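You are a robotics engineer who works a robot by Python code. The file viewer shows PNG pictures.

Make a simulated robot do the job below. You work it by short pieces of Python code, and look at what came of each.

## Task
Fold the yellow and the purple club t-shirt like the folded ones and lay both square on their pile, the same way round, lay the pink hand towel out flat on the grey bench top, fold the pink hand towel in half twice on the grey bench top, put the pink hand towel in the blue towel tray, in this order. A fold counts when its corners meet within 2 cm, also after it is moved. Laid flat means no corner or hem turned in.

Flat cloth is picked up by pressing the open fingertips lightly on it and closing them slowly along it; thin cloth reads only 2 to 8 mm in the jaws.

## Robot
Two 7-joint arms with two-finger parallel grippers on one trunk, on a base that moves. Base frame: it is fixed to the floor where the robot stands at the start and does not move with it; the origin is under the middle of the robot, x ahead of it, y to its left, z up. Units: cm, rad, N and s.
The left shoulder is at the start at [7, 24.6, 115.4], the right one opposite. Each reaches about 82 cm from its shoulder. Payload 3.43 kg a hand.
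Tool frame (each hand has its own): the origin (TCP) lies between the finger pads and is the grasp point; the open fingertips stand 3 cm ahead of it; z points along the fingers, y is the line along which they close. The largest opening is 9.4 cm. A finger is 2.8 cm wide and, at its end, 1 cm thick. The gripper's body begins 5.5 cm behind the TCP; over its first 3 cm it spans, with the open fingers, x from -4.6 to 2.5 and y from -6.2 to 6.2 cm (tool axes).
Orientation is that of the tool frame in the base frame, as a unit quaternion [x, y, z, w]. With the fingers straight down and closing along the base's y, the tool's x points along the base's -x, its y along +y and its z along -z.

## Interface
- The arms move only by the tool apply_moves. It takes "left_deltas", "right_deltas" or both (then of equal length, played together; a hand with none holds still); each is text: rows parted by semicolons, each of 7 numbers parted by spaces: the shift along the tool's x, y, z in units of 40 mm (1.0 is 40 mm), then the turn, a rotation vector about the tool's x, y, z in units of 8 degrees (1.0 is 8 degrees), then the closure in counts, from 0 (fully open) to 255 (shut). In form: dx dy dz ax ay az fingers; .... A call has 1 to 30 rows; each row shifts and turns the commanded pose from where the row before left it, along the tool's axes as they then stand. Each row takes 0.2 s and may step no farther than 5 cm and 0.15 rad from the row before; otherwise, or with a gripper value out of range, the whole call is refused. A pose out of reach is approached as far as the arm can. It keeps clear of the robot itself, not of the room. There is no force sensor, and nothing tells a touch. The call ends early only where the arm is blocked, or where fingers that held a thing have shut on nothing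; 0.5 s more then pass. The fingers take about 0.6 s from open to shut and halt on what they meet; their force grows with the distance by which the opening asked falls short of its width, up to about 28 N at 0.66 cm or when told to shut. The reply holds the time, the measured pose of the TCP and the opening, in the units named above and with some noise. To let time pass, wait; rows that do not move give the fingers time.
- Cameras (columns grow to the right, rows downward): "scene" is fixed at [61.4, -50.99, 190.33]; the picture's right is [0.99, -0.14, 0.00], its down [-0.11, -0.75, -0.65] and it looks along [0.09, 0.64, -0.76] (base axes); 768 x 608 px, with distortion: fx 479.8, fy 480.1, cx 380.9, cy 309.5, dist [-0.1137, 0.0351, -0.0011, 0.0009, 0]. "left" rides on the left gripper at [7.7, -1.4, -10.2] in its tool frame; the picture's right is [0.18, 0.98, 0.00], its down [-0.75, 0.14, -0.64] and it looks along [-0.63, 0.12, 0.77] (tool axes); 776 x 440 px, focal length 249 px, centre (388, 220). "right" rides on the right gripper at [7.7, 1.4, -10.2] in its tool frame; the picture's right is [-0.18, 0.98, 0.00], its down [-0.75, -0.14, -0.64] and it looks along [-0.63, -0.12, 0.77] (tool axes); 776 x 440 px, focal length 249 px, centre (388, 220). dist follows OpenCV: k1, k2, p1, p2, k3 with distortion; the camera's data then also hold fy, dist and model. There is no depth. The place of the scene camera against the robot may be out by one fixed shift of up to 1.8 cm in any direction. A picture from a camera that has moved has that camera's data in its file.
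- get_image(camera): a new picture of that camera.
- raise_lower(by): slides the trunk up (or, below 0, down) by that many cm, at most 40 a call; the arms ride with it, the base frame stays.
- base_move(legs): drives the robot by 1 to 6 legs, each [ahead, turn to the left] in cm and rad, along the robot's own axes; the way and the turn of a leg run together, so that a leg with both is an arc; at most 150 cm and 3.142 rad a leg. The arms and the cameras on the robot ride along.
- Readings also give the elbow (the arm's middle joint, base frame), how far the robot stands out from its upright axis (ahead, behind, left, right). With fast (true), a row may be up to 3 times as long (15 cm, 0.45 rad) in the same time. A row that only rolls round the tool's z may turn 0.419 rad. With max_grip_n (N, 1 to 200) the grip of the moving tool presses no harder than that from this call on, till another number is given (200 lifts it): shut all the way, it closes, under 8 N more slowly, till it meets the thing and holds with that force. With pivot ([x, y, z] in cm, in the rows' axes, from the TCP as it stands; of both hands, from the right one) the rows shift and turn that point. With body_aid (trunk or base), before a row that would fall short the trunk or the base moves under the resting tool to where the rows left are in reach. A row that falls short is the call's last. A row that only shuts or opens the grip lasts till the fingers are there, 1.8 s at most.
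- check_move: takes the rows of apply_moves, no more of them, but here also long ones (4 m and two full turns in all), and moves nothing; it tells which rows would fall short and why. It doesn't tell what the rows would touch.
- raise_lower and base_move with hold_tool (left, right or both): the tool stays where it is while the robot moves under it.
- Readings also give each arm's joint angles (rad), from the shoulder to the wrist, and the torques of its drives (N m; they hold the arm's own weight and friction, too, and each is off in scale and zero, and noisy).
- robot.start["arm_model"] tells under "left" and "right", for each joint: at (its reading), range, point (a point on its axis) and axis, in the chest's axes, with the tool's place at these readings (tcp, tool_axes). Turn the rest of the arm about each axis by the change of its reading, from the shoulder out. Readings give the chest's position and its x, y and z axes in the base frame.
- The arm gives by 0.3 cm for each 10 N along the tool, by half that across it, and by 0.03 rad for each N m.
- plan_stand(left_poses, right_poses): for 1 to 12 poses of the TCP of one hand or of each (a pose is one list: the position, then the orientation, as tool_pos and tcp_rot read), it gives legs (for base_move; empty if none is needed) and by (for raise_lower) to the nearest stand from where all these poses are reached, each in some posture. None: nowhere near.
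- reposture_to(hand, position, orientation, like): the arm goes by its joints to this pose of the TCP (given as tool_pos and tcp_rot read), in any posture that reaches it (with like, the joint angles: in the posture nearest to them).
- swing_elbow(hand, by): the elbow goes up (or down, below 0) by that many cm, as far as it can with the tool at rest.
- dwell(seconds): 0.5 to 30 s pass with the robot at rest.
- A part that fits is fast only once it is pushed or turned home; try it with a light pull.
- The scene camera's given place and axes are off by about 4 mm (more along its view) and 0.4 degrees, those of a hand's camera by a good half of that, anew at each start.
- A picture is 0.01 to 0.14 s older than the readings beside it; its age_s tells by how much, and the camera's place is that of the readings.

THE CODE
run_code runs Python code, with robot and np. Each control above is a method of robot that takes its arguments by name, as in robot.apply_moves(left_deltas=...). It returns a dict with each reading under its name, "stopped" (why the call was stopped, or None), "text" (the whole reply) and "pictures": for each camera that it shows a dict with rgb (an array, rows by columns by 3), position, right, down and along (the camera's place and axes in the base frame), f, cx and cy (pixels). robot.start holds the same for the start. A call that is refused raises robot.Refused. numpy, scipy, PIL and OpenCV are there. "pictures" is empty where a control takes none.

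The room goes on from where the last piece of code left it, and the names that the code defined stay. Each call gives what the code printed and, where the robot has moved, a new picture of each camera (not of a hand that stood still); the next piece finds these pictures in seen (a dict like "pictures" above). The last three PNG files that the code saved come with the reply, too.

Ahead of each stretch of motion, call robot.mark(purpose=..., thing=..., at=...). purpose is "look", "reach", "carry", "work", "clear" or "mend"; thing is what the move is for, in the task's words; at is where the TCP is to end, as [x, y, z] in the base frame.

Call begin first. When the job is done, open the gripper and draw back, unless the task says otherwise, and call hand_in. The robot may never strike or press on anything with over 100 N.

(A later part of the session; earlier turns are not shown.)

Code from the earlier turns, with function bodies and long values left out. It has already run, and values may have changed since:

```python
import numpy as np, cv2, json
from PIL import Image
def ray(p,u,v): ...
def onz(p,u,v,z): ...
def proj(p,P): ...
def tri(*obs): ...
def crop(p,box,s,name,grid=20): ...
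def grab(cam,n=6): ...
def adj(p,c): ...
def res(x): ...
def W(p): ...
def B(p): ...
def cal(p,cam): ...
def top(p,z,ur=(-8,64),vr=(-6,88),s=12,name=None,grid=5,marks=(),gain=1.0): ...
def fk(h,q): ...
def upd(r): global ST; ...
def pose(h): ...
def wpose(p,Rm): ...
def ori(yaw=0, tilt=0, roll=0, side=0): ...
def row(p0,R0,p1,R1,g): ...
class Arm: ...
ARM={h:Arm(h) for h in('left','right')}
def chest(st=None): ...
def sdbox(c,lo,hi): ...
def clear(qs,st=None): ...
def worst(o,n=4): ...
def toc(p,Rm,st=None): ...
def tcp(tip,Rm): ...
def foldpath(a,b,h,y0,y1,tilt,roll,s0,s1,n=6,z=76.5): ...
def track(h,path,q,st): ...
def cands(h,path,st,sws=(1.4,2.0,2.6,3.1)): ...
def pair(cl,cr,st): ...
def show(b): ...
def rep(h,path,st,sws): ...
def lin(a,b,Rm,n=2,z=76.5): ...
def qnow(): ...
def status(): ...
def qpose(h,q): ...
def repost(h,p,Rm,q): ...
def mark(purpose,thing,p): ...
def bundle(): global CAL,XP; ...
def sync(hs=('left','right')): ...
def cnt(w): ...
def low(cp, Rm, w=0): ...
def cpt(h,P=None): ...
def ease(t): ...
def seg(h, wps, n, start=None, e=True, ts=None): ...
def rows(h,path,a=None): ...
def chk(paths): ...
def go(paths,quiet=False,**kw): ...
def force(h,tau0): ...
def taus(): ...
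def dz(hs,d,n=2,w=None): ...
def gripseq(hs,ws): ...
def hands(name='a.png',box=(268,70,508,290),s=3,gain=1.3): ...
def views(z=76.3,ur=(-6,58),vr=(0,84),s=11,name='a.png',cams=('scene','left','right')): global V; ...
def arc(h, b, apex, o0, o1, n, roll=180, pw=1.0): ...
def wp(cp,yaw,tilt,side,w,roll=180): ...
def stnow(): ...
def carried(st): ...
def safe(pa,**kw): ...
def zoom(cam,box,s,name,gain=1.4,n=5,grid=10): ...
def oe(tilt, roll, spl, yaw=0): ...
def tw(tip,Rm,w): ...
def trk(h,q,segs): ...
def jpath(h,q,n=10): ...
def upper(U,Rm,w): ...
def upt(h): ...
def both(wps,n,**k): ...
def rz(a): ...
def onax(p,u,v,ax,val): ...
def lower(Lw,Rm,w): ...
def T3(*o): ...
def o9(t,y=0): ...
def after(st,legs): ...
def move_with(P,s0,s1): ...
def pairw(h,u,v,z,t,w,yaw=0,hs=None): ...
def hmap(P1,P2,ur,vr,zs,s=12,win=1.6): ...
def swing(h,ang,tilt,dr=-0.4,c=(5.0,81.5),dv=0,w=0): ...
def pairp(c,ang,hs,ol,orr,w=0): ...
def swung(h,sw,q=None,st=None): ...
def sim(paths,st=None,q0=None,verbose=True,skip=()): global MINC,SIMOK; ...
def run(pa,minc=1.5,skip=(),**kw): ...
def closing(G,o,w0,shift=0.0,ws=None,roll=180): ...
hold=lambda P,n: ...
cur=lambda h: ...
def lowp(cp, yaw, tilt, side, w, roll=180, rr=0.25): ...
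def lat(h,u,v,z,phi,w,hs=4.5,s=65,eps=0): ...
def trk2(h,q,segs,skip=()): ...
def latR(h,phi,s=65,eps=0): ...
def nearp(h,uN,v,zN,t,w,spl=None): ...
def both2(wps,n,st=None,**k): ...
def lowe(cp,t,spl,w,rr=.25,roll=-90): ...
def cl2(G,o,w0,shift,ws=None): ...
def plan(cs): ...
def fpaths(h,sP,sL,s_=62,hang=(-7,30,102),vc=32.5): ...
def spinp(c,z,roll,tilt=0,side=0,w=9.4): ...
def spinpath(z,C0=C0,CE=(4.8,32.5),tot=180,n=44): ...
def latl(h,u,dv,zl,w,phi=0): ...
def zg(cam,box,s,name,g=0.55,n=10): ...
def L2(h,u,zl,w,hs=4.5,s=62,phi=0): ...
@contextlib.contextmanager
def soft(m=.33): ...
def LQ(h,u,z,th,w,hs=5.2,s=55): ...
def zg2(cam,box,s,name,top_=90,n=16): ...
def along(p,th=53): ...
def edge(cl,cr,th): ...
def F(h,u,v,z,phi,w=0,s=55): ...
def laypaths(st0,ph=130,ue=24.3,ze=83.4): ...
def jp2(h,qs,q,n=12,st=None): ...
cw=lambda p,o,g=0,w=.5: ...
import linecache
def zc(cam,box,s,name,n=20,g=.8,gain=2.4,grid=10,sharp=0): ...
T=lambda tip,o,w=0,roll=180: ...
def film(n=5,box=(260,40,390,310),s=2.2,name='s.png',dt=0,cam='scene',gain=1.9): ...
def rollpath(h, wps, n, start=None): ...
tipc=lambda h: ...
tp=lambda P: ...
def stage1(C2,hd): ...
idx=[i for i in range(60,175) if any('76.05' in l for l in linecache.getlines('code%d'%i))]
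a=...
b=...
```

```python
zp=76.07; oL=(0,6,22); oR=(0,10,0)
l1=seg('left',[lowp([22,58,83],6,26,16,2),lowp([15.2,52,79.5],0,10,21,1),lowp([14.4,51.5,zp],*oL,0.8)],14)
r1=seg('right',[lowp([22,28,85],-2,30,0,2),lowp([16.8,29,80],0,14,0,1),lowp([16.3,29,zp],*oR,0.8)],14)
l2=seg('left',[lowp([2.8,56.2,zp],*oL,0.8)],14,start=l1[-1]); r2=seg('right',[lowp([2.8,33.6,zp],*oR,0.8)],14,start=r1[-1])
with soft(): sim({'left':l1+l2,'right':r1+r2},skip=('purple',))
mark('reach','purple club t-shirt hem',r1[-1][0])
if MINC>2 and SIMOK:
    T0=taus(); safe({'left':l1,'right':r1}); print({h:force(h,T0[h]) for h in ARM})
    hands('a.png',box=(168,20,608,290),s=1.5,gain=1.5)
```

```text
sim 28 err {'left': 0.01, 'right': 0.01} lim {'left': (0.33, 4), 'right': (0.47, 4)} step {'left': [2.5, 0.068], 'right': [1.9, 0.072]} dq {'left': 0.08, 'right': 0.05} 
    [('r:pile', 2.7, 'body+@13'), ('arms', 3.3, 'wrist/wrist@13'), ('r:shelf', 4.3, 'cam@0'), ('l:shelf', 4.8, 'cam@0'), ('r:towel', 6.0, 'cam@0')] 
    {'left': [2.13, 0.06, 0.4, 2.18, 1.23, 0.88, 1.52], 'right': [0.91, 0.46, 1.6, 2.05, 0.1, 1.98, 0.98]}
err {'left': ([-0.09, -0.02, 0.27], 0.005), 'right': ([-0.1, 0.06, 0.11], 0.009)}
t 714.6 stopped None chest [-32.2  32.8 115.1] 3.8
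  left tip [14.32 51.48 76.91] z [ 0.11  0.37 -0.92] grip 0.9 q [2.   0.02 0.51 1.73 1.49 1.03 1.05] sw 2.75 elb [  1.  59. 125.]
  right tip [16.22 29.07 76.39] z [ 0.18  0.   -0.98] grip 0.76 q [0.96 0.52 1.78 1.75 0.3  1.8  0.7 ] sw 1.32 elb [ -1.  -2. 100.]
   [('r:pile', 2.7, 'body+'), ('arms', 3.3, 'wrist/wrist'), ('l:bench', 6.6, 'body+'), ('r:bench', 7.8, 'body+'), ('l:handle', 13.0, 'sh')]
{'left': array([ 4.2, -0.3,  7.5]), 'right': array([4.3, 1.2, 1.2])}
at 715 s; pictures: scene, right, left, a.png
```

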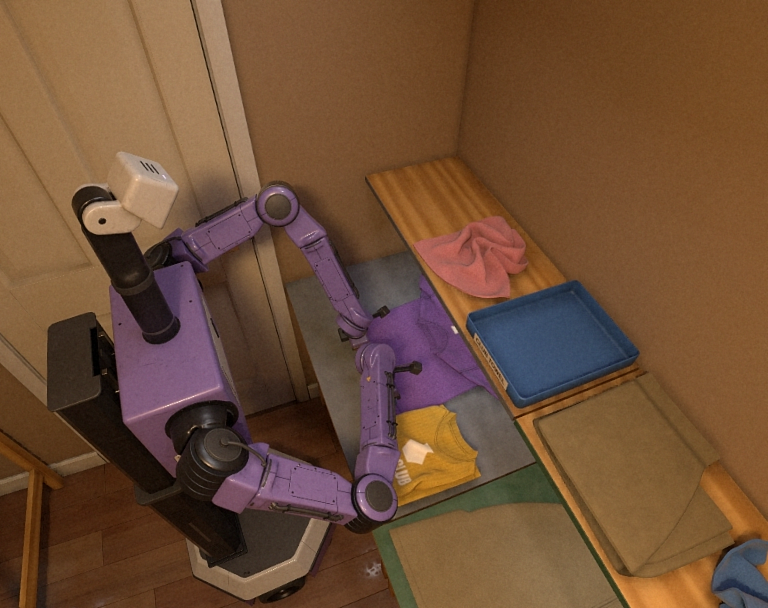

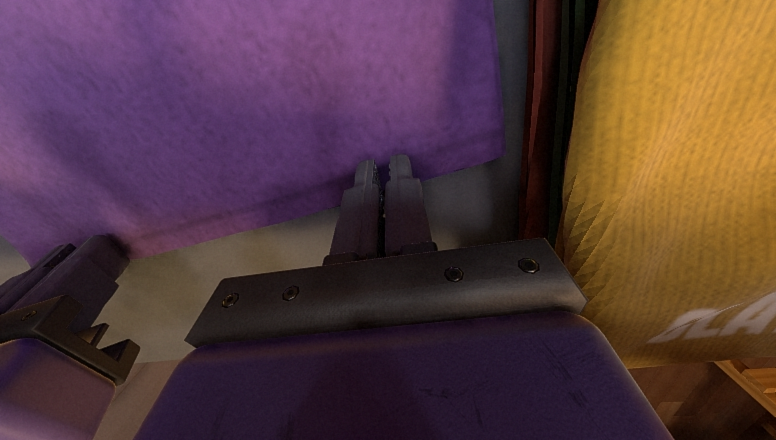

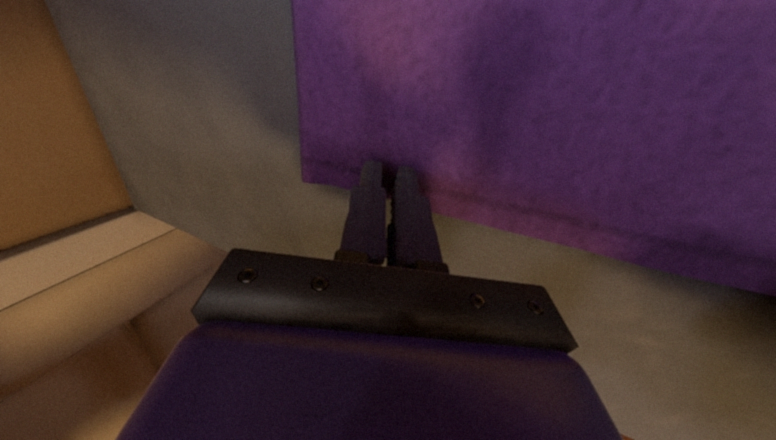

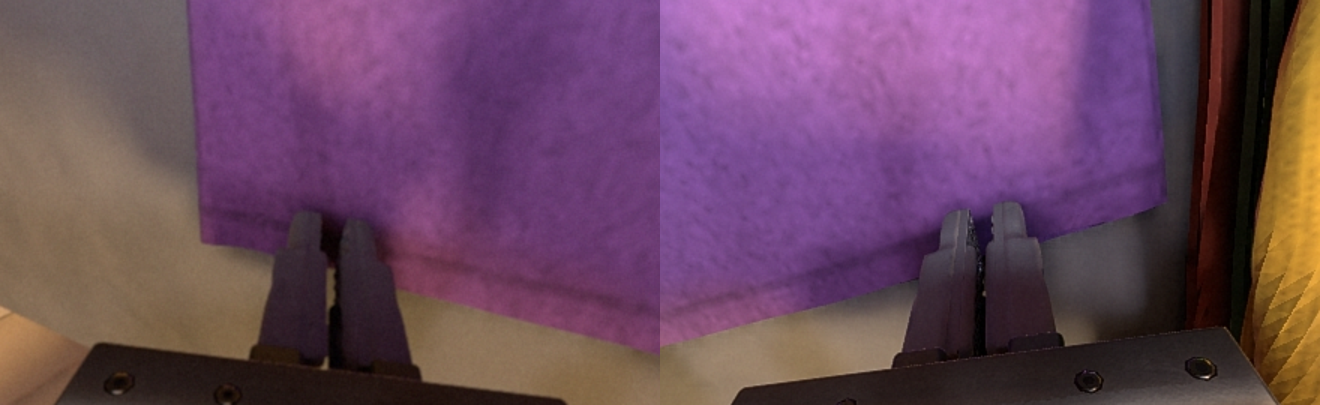

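```python
oR=(0,-2,0)
r2=seg('right',[lowp([16.3,29,zp-.07],*oR,0.8)],2); l2=hold(cur('left'),2)
l2+=seg('left',[lowp([2.9,56.2,zp+.03],*oL,0.8)],14); r2+=seg('right',[lowp([2.6,33.6,zp-.07],*oR,0.8)],14,start=r2[-1])
mark('work','purple club t-shirt hem',r2[-1][0])
run({'left':l2,'right':r2},minc=2,skip=('purple',))
views(76.5,(-2,58),(10,82),13)
```

```text
sim 16 err {'left': 0.01, 'right': 0.01} lim {'left': (0.33, 4), 'right': (0.58, 4)} step {'left': [1.2, 0], 'right': [1.4, 0.105]} dq {'left': 0.04, 'right': 0.11} 
    [('r:pile', 2.8, 'body+@0'), ('arms', 3.6, 'wrist/wrist@0'), ('l:bench', 6.4, 'body+@0'), ('r:bench', 7.8, 'body-@0'), ('r:shelf', 9.8, 'wrist@1')] 
    {'left': [2.12, 0.08, 0.41, 2.18, 1.22, 0.91, 1.5], 'right': [0.9, 0.44, 1.7, 1.93, 0.33, 1.98, 0.85]}
err {'left': ([-0.03, -0.07, 0.26], 0.007), 'right': ([0.09, 0.02, 0.2], 0.006)}
t 718.2 stopped None chest [-32.2  32.7 115.1] 3.8
  left tip [ 2.89 56.13 76.92] z [ 0.11  0.37 -0.92] grip 0.92 q [2.14 0.07 0.4  2.19 1.23 0.89 1.52] sw 2.82 elb [ -1.  60. 128.]
  right tip [ 2.7  33.62 76.24] z [-0.03 -0.   -1.  ] grip 0.77 q [0.91 0.44 1.7  1.94 0.33 1.98 0.86] sw 1.29 elb [-1.  0. 98.]
   [('arms', 3.6, 'wrist/wrist'), ('l:bench', 6.7, 'body+'), ('r:pile', 6.8, 'body+'), ('r:bench', 8.1, 'body-'), ('l:handle', 13.0, 'sh')]
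at 718 s; pictures: scene, right, left, a.png, b.png, c.png
```

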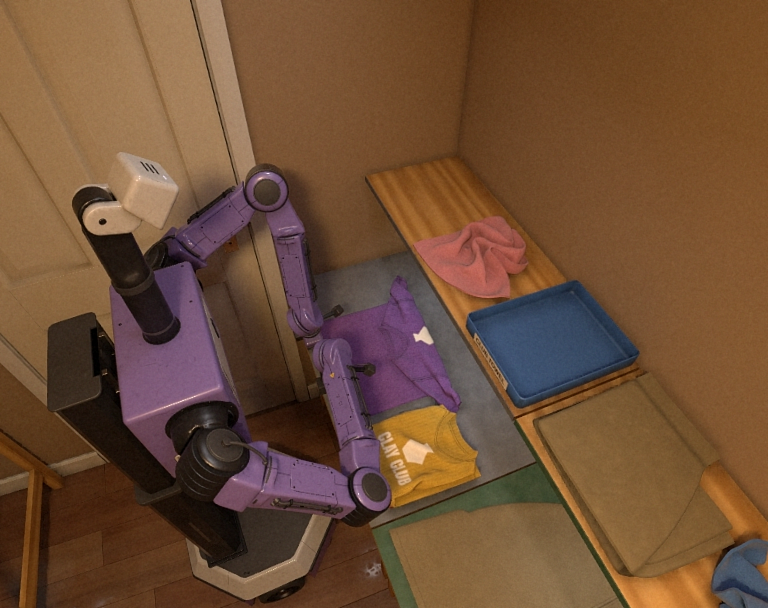

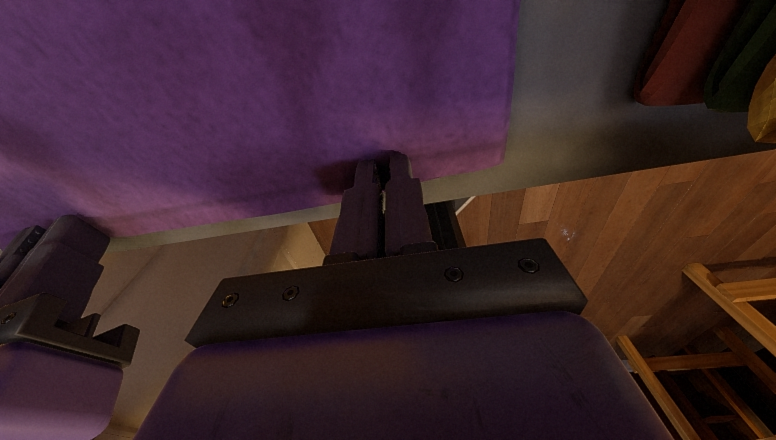

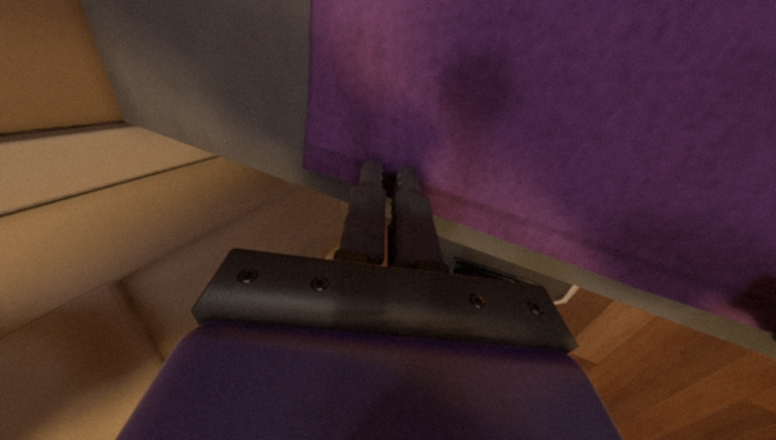

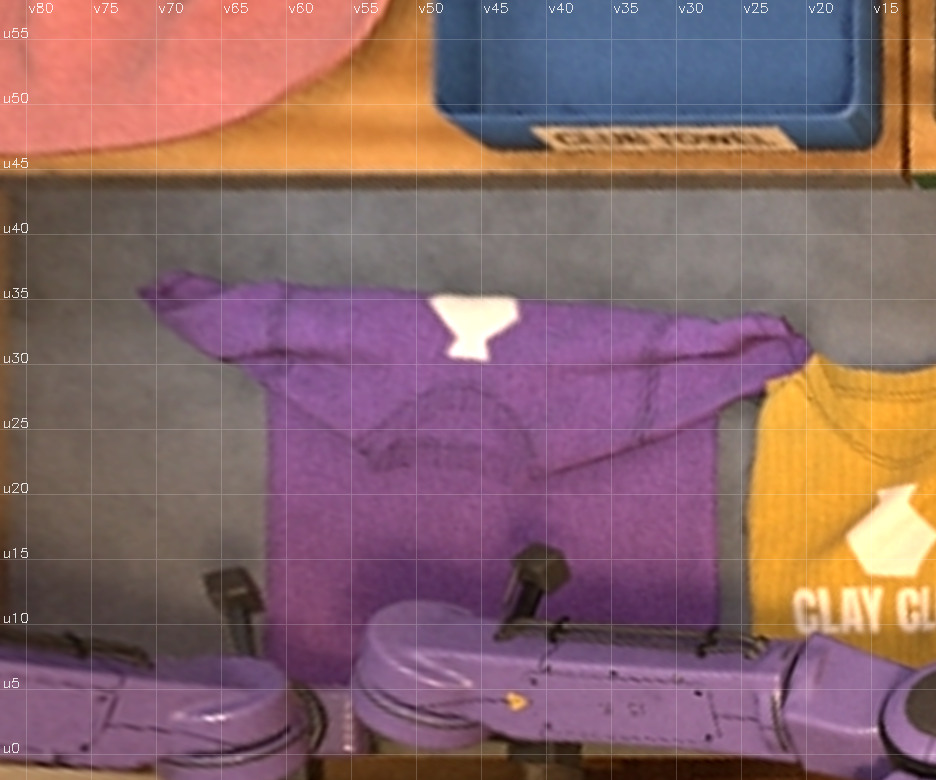

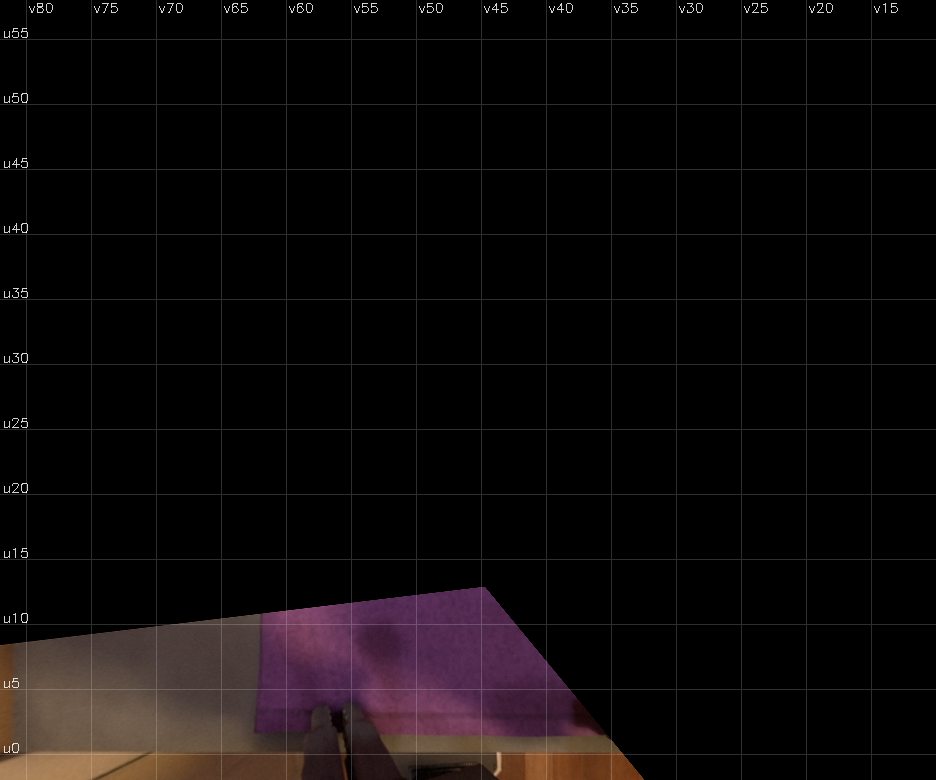

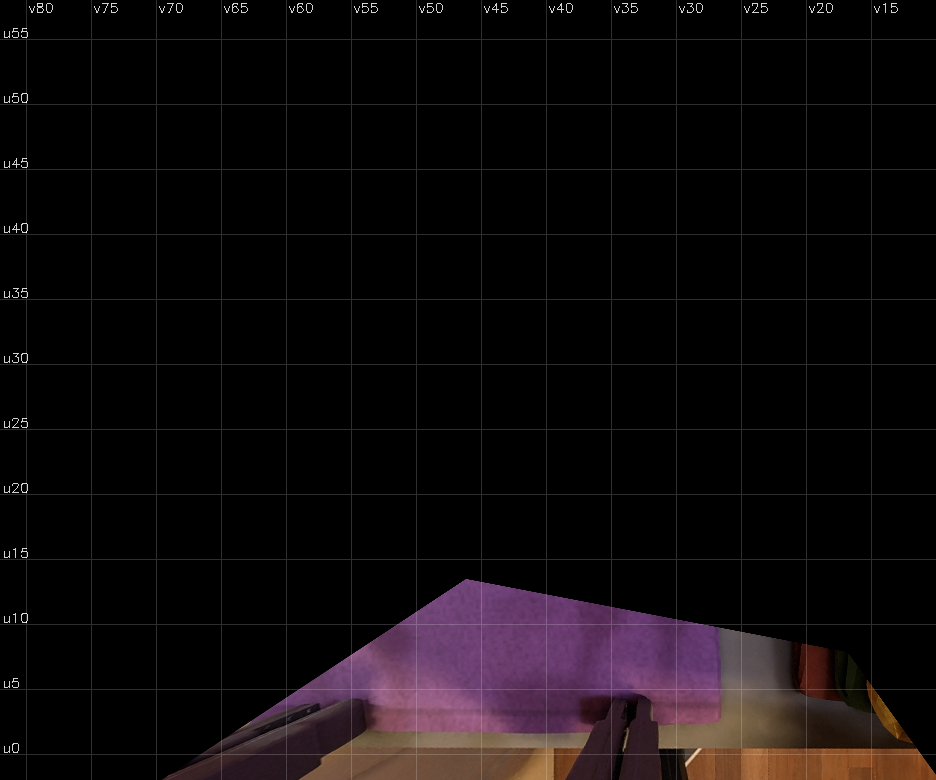

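```python
oL=(0,15,-10); oR=(0,15,11)
l1=seg('left',[lowp([4.5,56.2,79.5],0,8,16,1.6),lowp([14,55.5,82],0,14,0,3.2),lowp([23.3,53.8,79.3],*oL,3.2)],15)
r1=seg('right',[lowp([4,33.8,79.5],0,2,2,1.6),lowp([13,37,82],0,12,8,3.2),lowp([22.5,40.2,79.3],*oR,3.2)],15)
mark('reach','purple club t-shirt collar',r1[-1][0])
run({'left':l1,'right':r1},minc=2,skip=('purple',))
V={k:cal(grab(k,5),k) for k in ('left','right','scene')}
a=top(V['left'],76.8,(16,34),(44,62),34,grid=2,gain=2.2); b=top(V['right'],76.8,(16,34),(32,50),34,grid=2,gain=2.0)
Image.fromarray(np.hstack([a,b])).save('a.png')
```

```text
sim 15 err {'left': 0, 'right': 0} lim {'left': (0.26, 4), 'right': (0.5, 4)} step {'left': [2.1, 0.06], 'right': [2.2, 0.041]} dq {'left': 0.1, 'right': 0.07} 
    [('l:frame', 2.0, 'elbow@14'), ('l:wall', 3.9, 'elbow@14'), ('arms', 4.2, 'wrist/wrist@0'), ('r:pile', 7.0, 'body+@0'), ('l:bench', 7.3, 'body+@0')] 
    {'left': [1.98, 0.51, 0.58, 1.66, 1.73, 0.58, 0.68], 'right': [0.99, 0.23, 1.89, 1.44, 0.33, 1.64, 0.71]}
NOT RUN: clearance/limits
at 718 s; pictures: a.png
```

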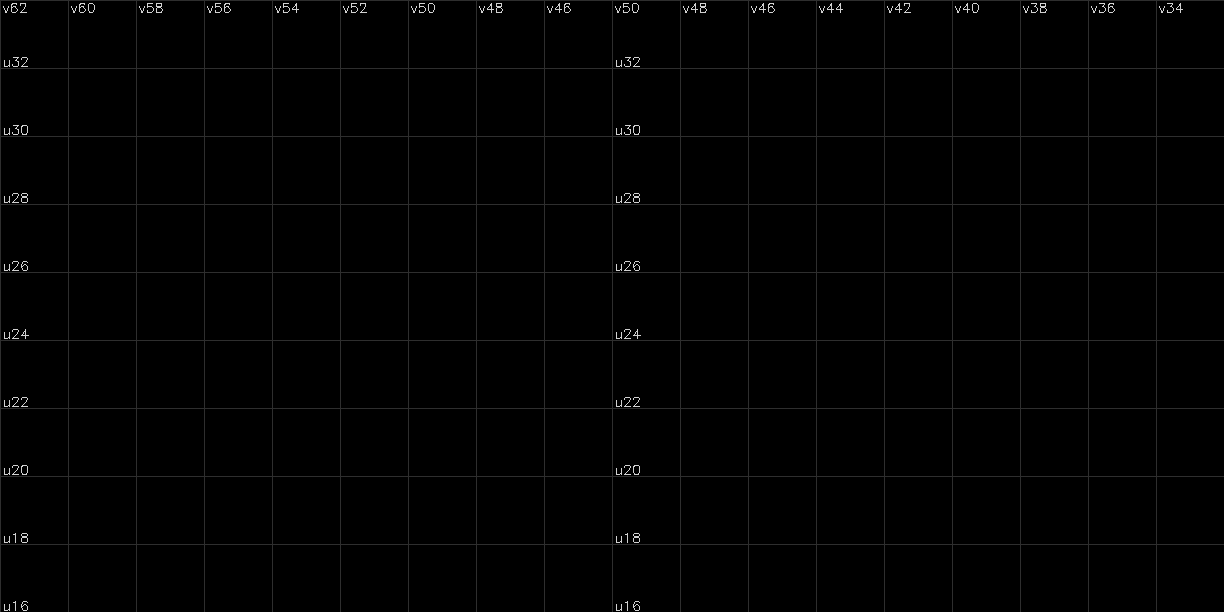

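```python
oL=(0,15,0); oR=(0,15,16)
l1=seg('left',[lowp([4.5,56.2,79.5],0,8,18,1.6),lowp([14,55.5,82],0,14,8,3.2),lowp([23.3,53.8,79.3],*oL,3.2)],15)
r1=seg('right',[lowp([4,33.8,79.5],0,2,2,1.6),lowp([13,37,82],0,12,10,3.2),lowp([22.5,40.2,79.3],*oR,3.2)],15)
if run({'left':l1,'right':r1},minc=3,skip=('purple',)):
    V={k:cal(grab(k,5),k) for k in ('left','right','scene')}
    a=top(V['left'],76.8,(16,34),(44,62),34,grid=2,gain=2.2); b=top(V['right'],76.8,(16,34),(32,50),34,grid=2,gain=2.0)
    Image.fromarray(np.hstack([a,b])).save('a.png')
```

```text
sim 15 err {'left': 0, 'right': 0} lim {'left': (0.27, 4), 'right': (0.5, 4)} step {'left': [2.2, 0.042], 'right': [2.2, 0.046]} dq {'left': 0.07, 'right': 0.07} 
    [('arms', 4.1, 'body+/body-@14'), ('l:frame', 5.9, 'elbow@12'), ('r:pile', 7.0, 'body+@0'), ('l:bench', 7.2, 'body+@0'), ('l:shelf', 7.7, 'wrist@14')] 
    {'left': [2.01, 0.36, 0.53, 1.65, 1.6, 0.67, 0.85], 'right': [0.94, 0.27, 1.95, 1.49, 0.36, 1.56, 0.72]}
err {'left': ([-0.07, 0.03, 0.06], 0.002), 'right': ([0.01, 0.02, 0.08], 0.004)}
t 722.0 stopped None chest [-32.1  32.8 115. ] 3.8
  left tip [23.23 53.83 79.66] z [ 0.26 -0.   -0.97] grip 3.26 q [2.01 0.37 0.54 1.66 1.58 0.68 0.85] sw 2.51 elb [ -1.  69. 124.]
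  right tip [22.51 40.22 80.34] z [ 0.26  0.27 -0.93] grip 3.28 q [0.94 0.27 1.95 1.5  0.36 1.57 0.72] sw 1.14 elb [ 1.  5. 99.]
   [('arms', 4.1, 'body+/body-'), ('l:frame', 5.7, 'elbow'), ('l:wall', 7.5, 'elbow'), ('l:shelf', 7.7, 'wrist'), ('r:shelf', 8.5, 'wrist')]
at 722 s; pictures: scene, right, left, a.png
```

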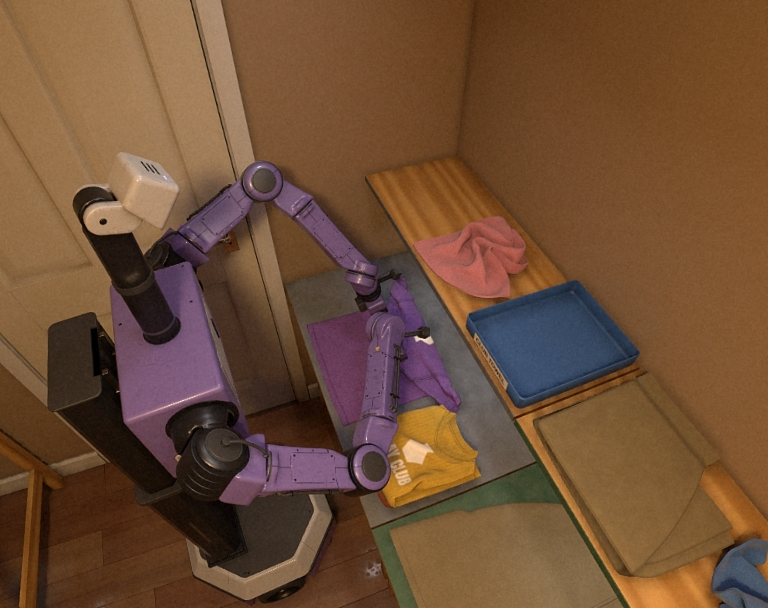

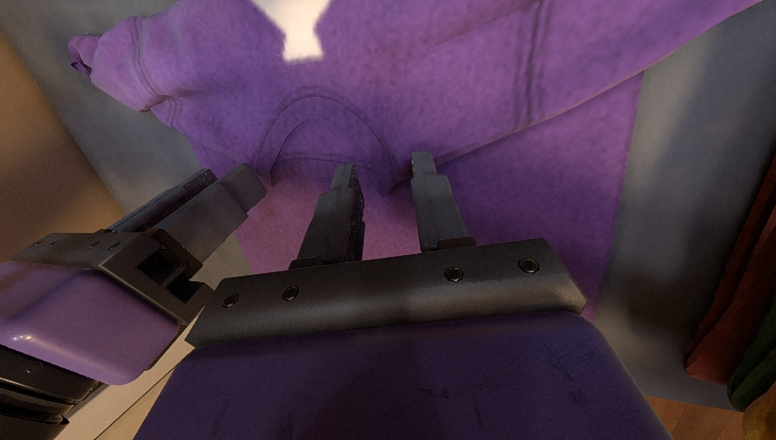

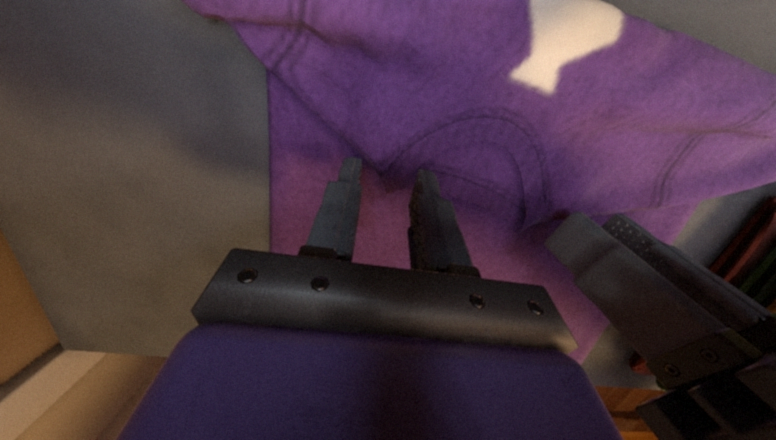

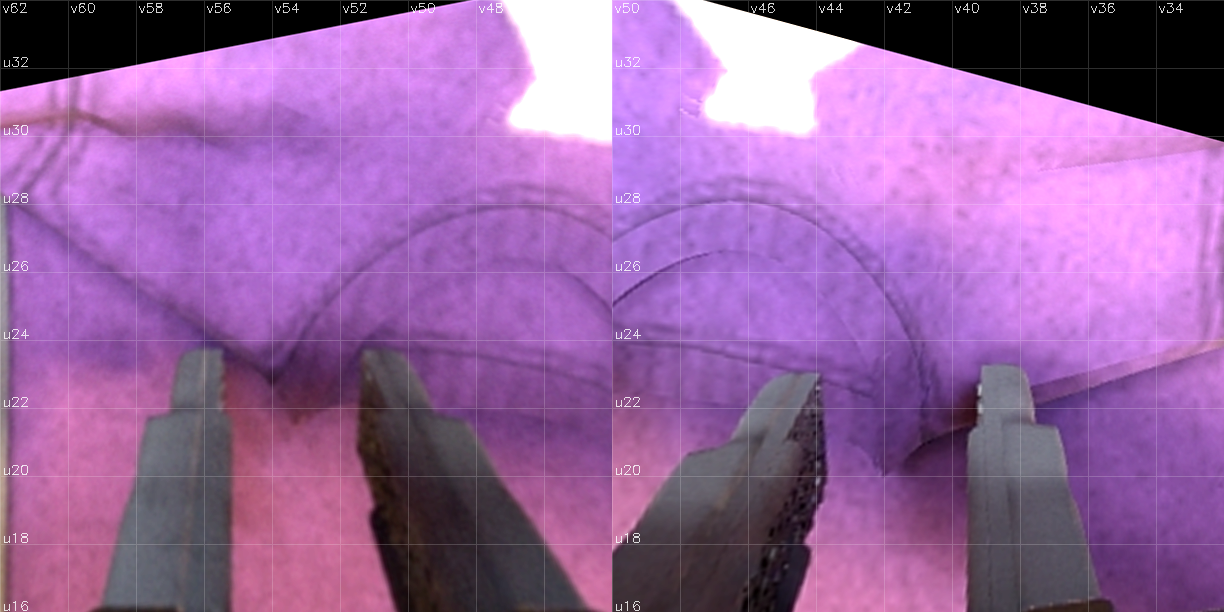

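```python
VR=zc('right',(240,120,480,230),5,'r.png',8,1,2.2,10,.8); VL=zc('left',(340,130,600,260),4.6,'l.png',14,1,2.4,10,1.5)
```

```text
at 722 s; pictures: r.png, l.png
```

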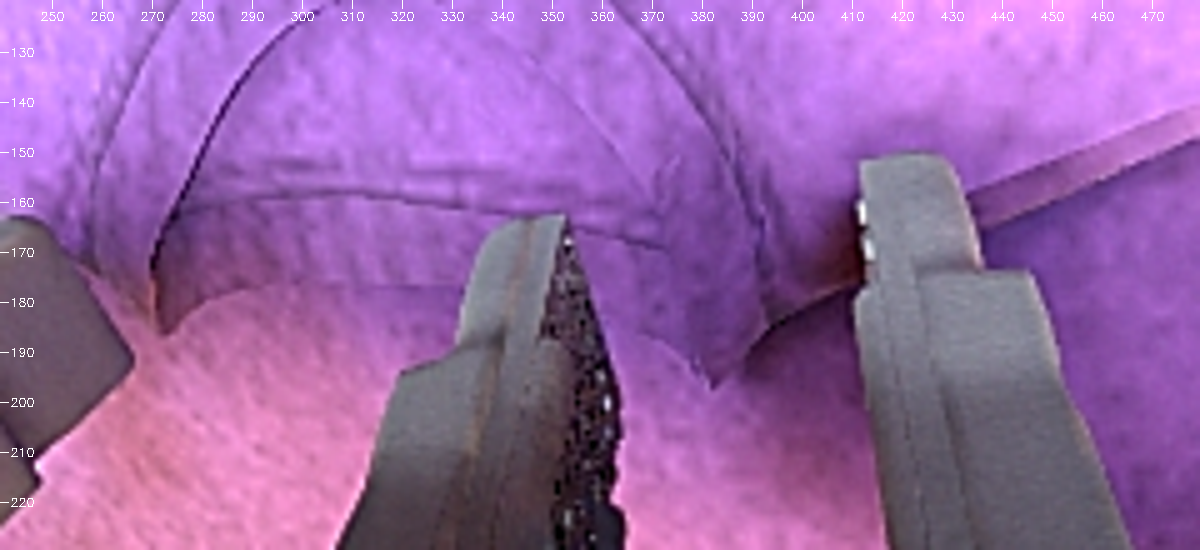

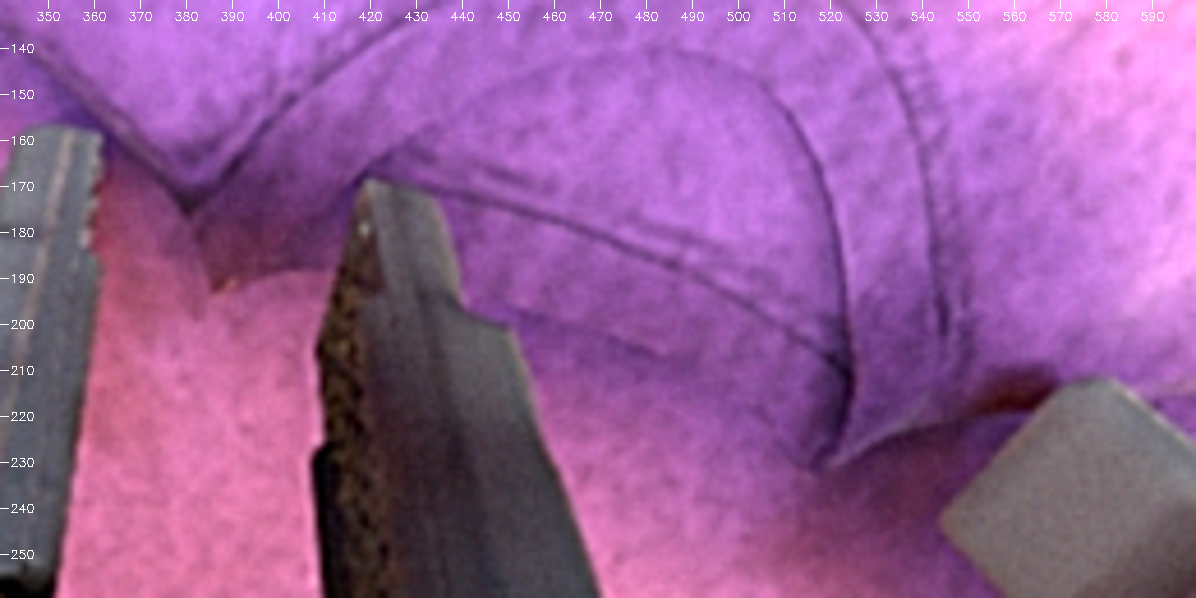

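```python
print('Rtip',T3((VR,382,197),(VL,518,232)),'Rband',T3((VR,393,185),(VL,541,222)))
print('Ltip',T3((VR,272,187),(VL,385.5,194)),'Lband',T3((VR,259,175),(VL,380,176)))
for xy in [(410,177),(440,165),(470,152)]: print([onax(VR,*xy,2,z).round(1) for z in (76.6,77.2)])
```

```text
Rtip (array([20. , 42. , 76.9]), [0.06, 0.06]) Rband (array([21.2, 40.8, 77.2]), [0.06, 0.06])
Ltip (array([21.4, 53.3, 76.2]), [0.14, 0.14]) Lband (array([22.7, 54. , 76.5]), [0.11, 0.11])
[array([21.4, 39.6, 76.6]), array([21.6, 39.4, 77.2])]
[array([22.1, 37.3, 76.6]), array([22.2, 37.2, 77.2])]
[array([22.7, 35.2, 76.6]), array([22.9, 35.2, 77.2])]
at 722 s; pictures: none, as the robot has not moved
```

```python
oL=(0,12,0); oR=(0,12,11); GL=np.array([23.3,53.8,76.33]); GRr=np.array([21.7,41.2,76.35])
l1=seg('left',[lowp(GL,*oL,3.2)],5)+cl2(GL,oL,3.2,-1.1); r1=seg('right',[lowp(GRr,*oR,3.2)],5)+cl2(GRr,oR,3.2,.4)
GL1=GL+[0,-1.1,0]; GR1=GRr+[0,.4,0]
l1+=seg('left',[cw(GL1+[.3,0,2.2],(0,16,0))],4,start=l1[-1]); r1+=seg('right',[cw(GR1+[.4,-.3,2.2],(0,16,12))],4,start=r1[-1])
if run({'left':l1,'right':r1},minc=1.0,skip=('purple',)):
    hands('a.png',box=(188,40,588,290),s=1.7,gain=2.0)
```

```text
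sim 14 err {'left': 0.01, 'right': 0} lim {'left': (0.72, 2), 'right': (0.57, 2)} step {'left': [0.8, 0.022], 'right': [0.9, 0.027]} dq {'left': 0.04, 'right': 0.04} 
    [('arms', 0.8, 'body+/body-@8'), ('l:frame', 5.8, 'elbow@0'), ('r:bench', 7.4, 'body+@8'), ('l:wall', 7.7, 'elbow@0'), ('l:shelf', 7.8, 'wrist@0')] 
    {'left': [1.99, 0.33, 0.53, 1.64, 1.55, 0.65, 0.92], 'right': [0.96, 0.21, 1.89, 1.44, 0.3, 1.6, 0.74]}
NOT RUN: clearance/limits
at 722 s; pictures: none, as the robot has not moved
```

```python
oR=(-32,10,15); GRr=np.array([21.7,39.2,76.35])
l1=seg('left',[lowp(GL,*oL,3.2)],6)+cl2(GL,oL,3.2,-1.1); r1=seg('right',[lowp(GRr+[0,0,1.8],-24,12,15,3.2),lowp(GRr,*oR,3.2)],6,e=False)+cl2(GRr,oR,3.2,.7)
GR1=GRr+rz(-32)@[0,.7,0]
l1+=seg('left',[cw(GL1+[.3,0,2.2],(0,16,0))],4,start=l1[-1]); r1+=seg('right',[cw(GR1+[.4,-.3,2.2],(-26,14,15))],4,start=r1[-1])
if run({'left':l1,'right':r1},minc=1.5,skip=('purple',)):
    hands('a.png',box=(188,40,588,290),s=1.7,gain=2.0)
```

```text
sim 15 err {'left': 0.01, 'right': 0} lim {'left': (0.72, 2), 'right': (0.58, 2)} step {'left': [0.7, 0.022], 'right': [1.1, 0.102]} dq {'left': 0.04, 'right': 0.1} 
    [('arms', 1.7, 'body+/body-@9'), ('l:frame', 5.8, 'elbow@0'), ('r:bench', 7.1, 'body+@9'), ('l:wall', 7.7, 'elbow@0'), ('l:shelf', 7.8, 'wrist@0')] 
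    {'left': [1.99, 0.33, 0.53, 1.64, 1.55, 0.65, 0.92], 'right': [0.92, 0.21, 1.93, 1.47, 0.13, 1.71, 1.15]}
err {'left': ([-0.07, 0.09, 0.08], 0.004), 'right': ([-0.02, 0.08, 0.08], 0.004)}
t 725.6 stopped None chest [-32.1  32.8 115. ] 3.8
  left tip [23.54 52.79 78.94] z [ 0.28 -0.   -0.96] grip 0.28 q [2.   0.32 0.52 1.65 1.56 0.63 0.93] sw 2.55 elb [ -1.  67. 124.]
  right tip [22.44 39.57 79.17] z [ 0.33  0.12 -0.94] grip 0.0 q [0.92 0.21 1.92 1.47 0.13 1.72 1.15] sw 1.13 elb [ 0.  7. 98.]
   [('arms', 1.9, 'body+/body-'), ('l:frame', 6.9, 'elbow'), ('l:shelf', 8.3, 'wrist'), ('l:wall', 8.8, 'elbow'), ('r:bench', 9.3, 'body+')]
at 726 s; pictures: scene, right, left, a.png
```

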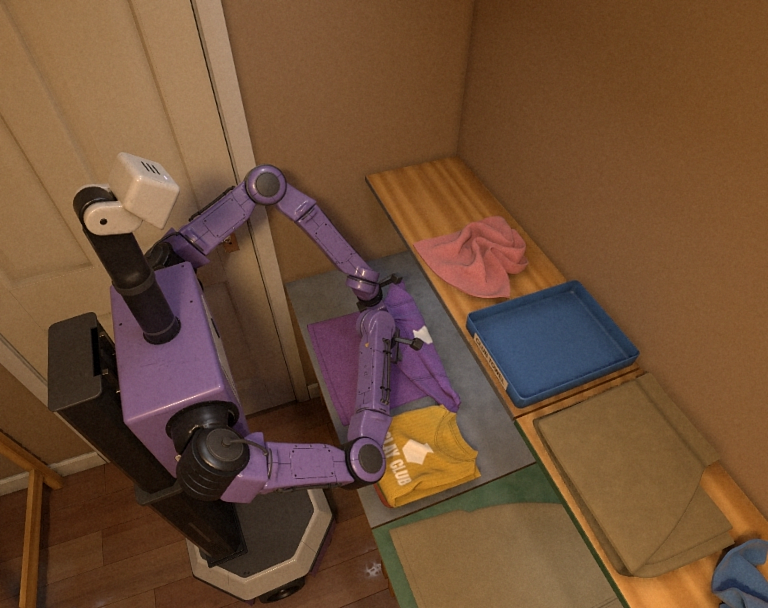

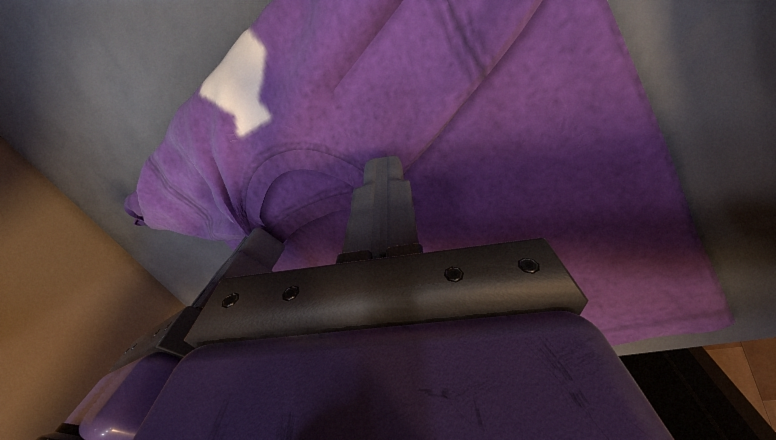

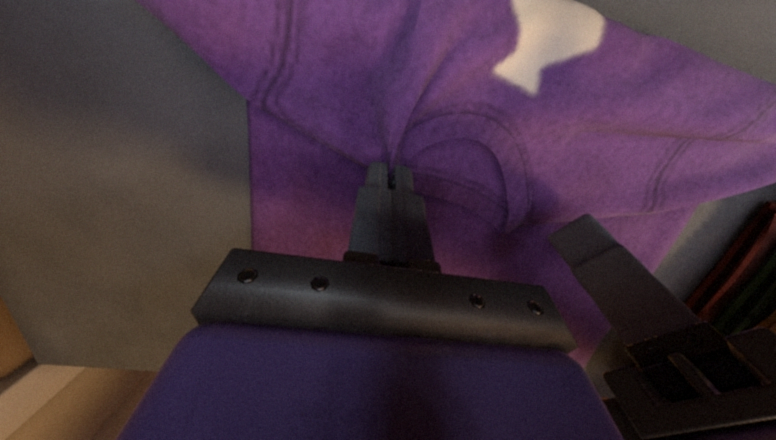

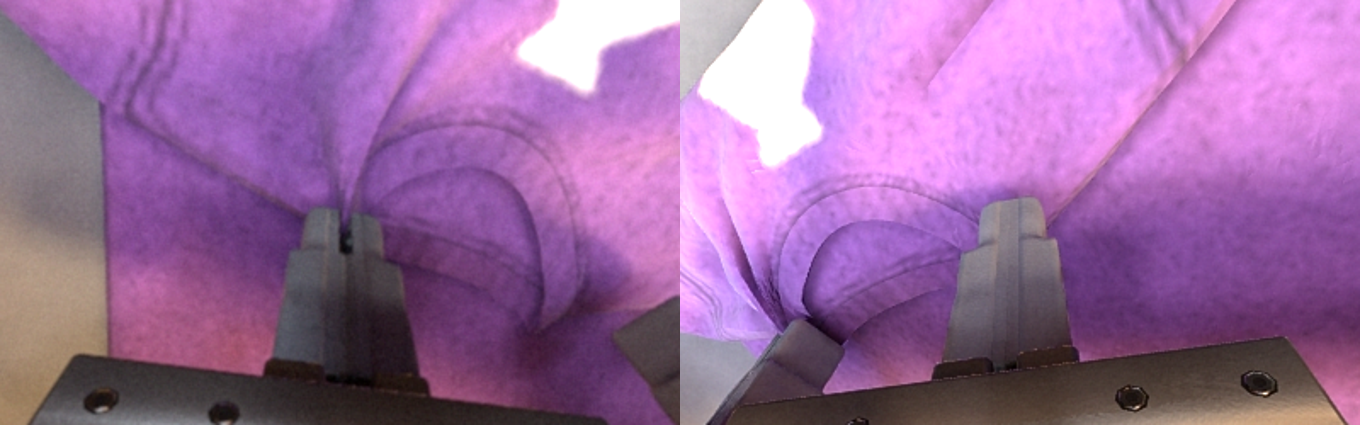

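```python
l1=seg('left',[cw((28,52.3,82.8),(2,30,2)),cw((36,51.3,84),(5,44,4)),cw((43,50.6,81.5),(6,46,4)),cw((47,50.2,77.6),(6,46,4))],20)
r1=seg('right',[lowp((22.5,34,83),-15,26,10,2),lowp((25,30,86),-5,42,0,3.4)],10); r1+=hold(r1[-1],10)
mark('work','purple club t-shirt collar',l1[-1][0])
if run({'left':l1,'right':r1},minc=1.5,skip=('purple',)): views(76.4,(-2,58),(10,82),13)
```

```text
sim 20 err {'left': 0.1, 'right': 0.01} lim {'left': (0.12, 4), 'right': (0.64, 2)} step {'left': [2.1, 0.051], 'right': [1.6, 0.094]} dq {'left': 0.32, 'right': 0.06} 
    [('arms', 2.4, 'body+/body-@0'), ('l:shelf', 3.7, 'fa3@14'), ('l:towel', 5.4, 'fa3@14'), ('l:bench', 6.0, 'body+@19'), ('r:shelf', 7.0, 'cam@9')] 
    {'left': [1.28, -0.17, 0.71, 0.15, 1.57, 0.58, 0.61], 'right': [1.14, 0.51, 1.68, 1.85, -0.12, 1.83, 0.92]}
err {'left': ([-0.09, 0.01, 0.09], 0.003), 'right': ([-0.06, 0.03, 0.05], 0.007)}
t 730.2 stopped None chest [-32.1  32.8 115. ] 3.8
  left tip [46.91 50.21 78.66] z [ 0.71  0.12 -0.69] grip 0.28 q [ 1.33 -0.13  0.7   0.28  1.48  0.56  0.74] sw 2.45 elb [  1.  54. 106.]
  right tip [24.94 30.05 86.88] z [ 0.67 -0.05 -0.74] grip 3.4 q [ 1.16  0.51  1.66  1.86 -0.11  1.82  0.94] sw 1.46 elb [  2.  -1. 104.]
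   [('l:bench', 6.2, 'body+'), ('l:shelf', 7.0, 'fa3'), ('r:shelf', 7.0, 'cam'), ('l:towel', 8.6, 'fa3'), ('r:towel', 8.7, 'cam')]
at 730 s; pictures: scene, right, left, a.png, b.png, c.png
```

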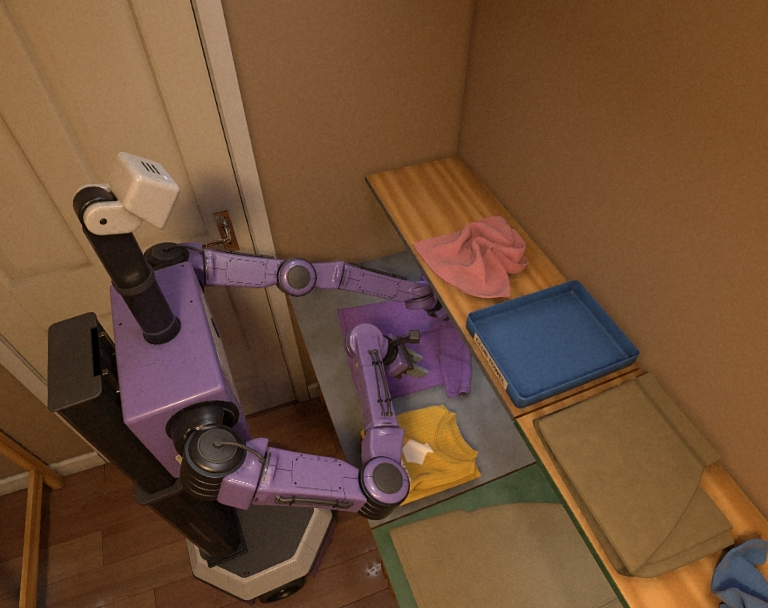

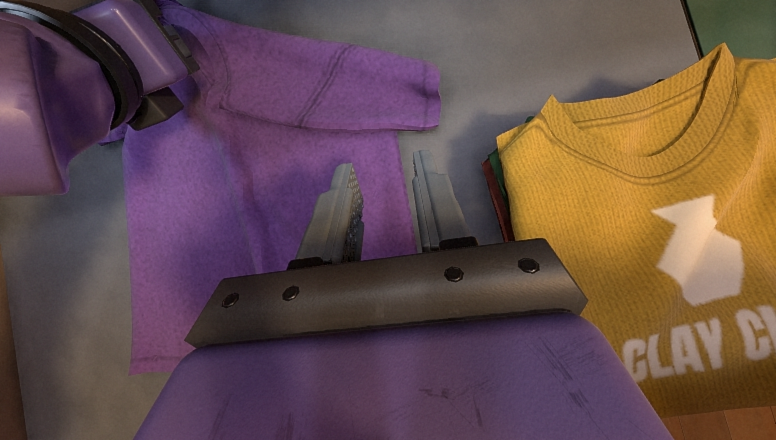

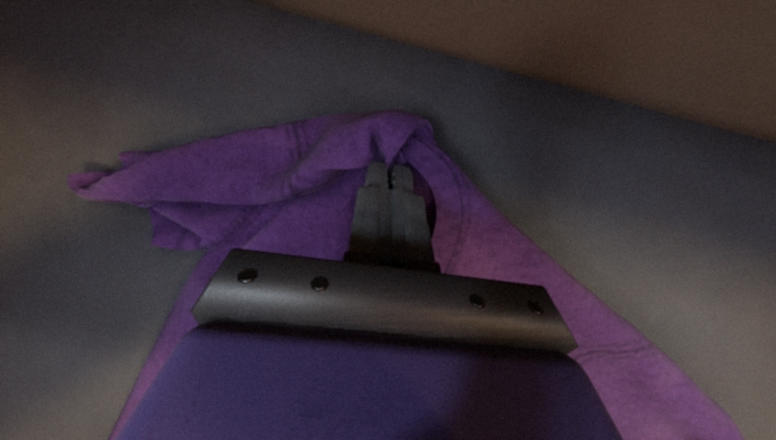

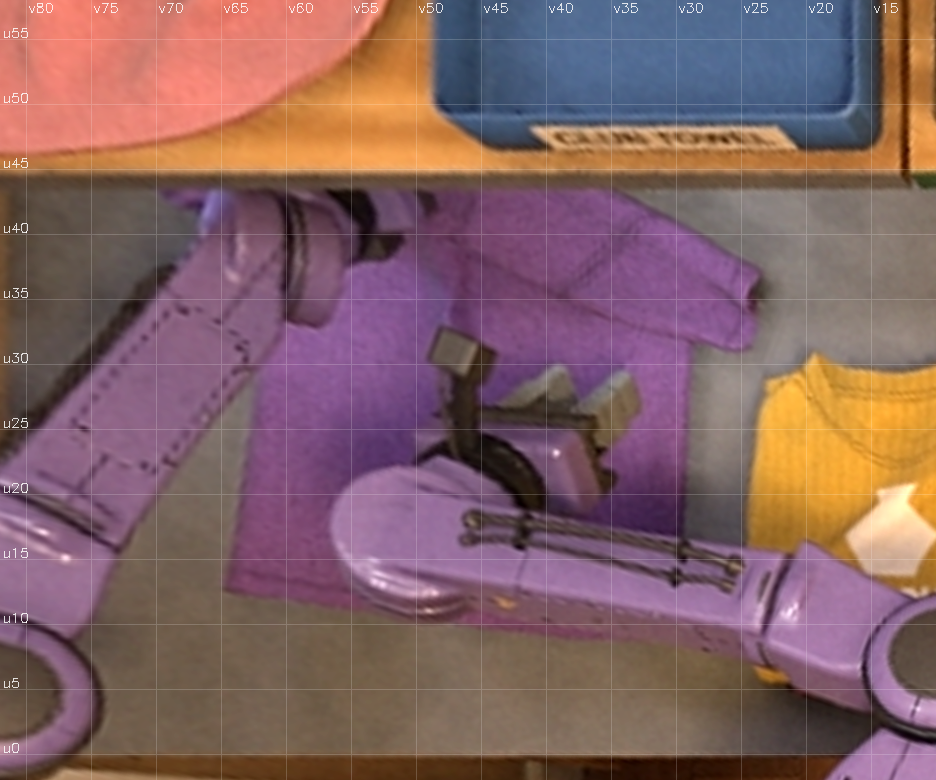

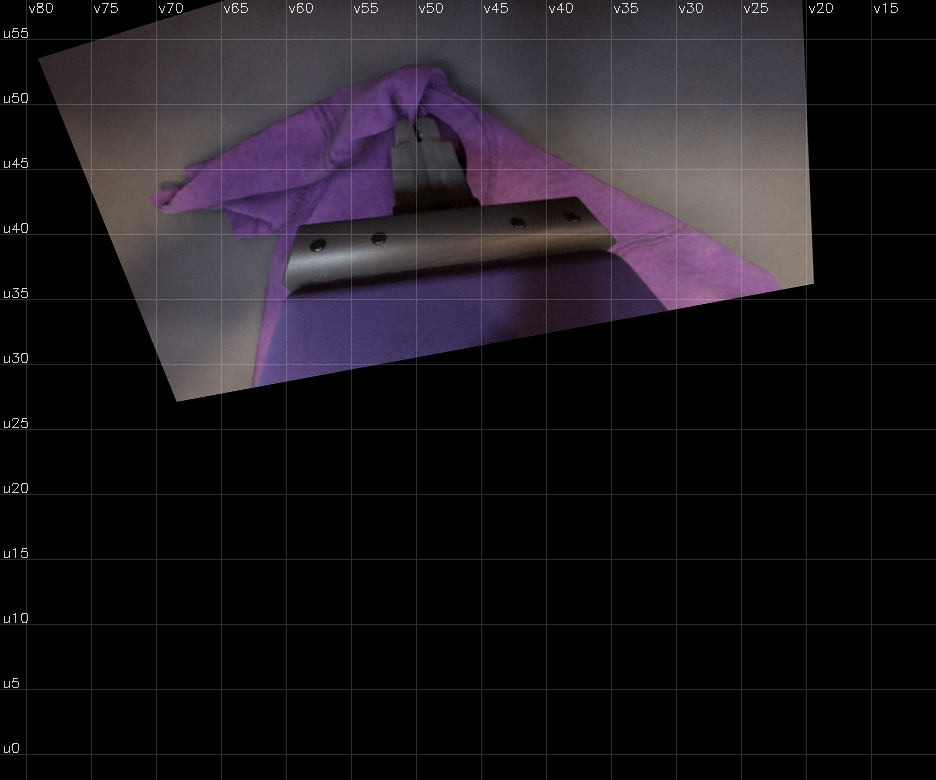

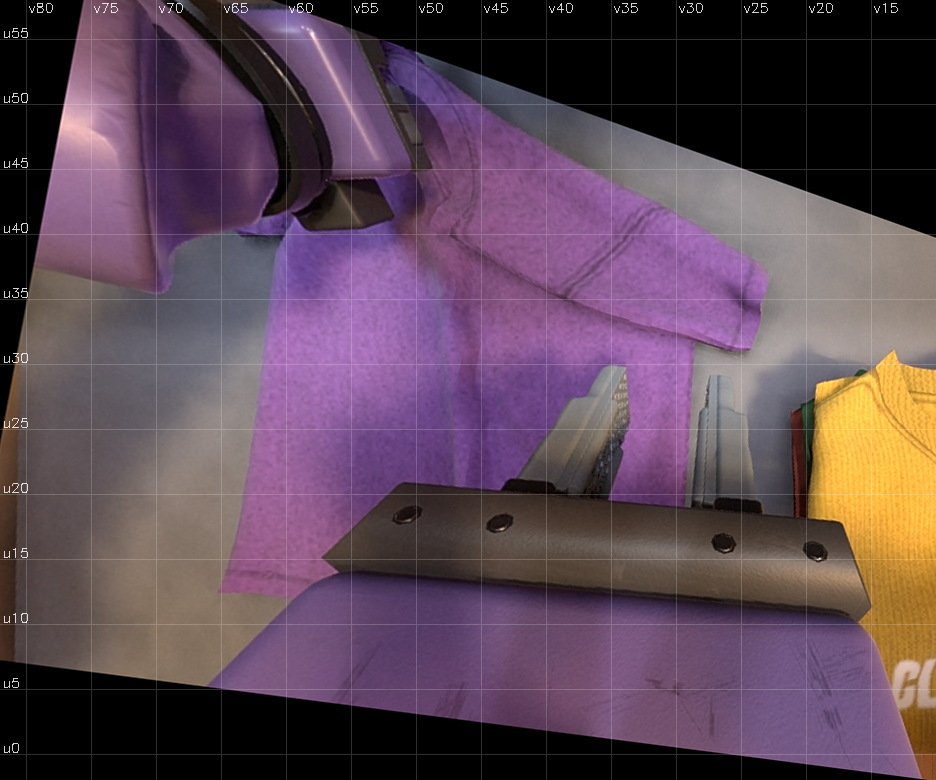

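```python
oR=(0,8,32); zp=76.0
r1=seg('right',[lowp((16,38,82),0,22,20,1.5),lowp((12.3,43.6,78),0,10,30,.8),lowp((12,44,zp),*oR,.8)],13)
r2=seg('right',[lowp((2.8,41.4,zp),*oR,.8)],12,start=r1[-1])
sim({'right':r1+r2},skip=('purple',));
```

```text
sim 25 err {'right': 0.01} lim {'right': (0.44, 4)} step {'right': [2.2, 0.091]} dq {'right': 0.06} 
    [('r:bench', 5.1, 'body+@12'), ('l:bench', 6.2, 'body+@0'), ('r:pile', 6.4, 'fa0@12'), ('l:shelf', 7.0, 'fa3@0'), ('r:shelf', 7.3, 'cam@0')] 
    {'right': [0.57, 0.54, 1.88, 2.07, 0.28, 1.33, 1.08]}
at 730 s; pictures: none, as the robot has not moved
```

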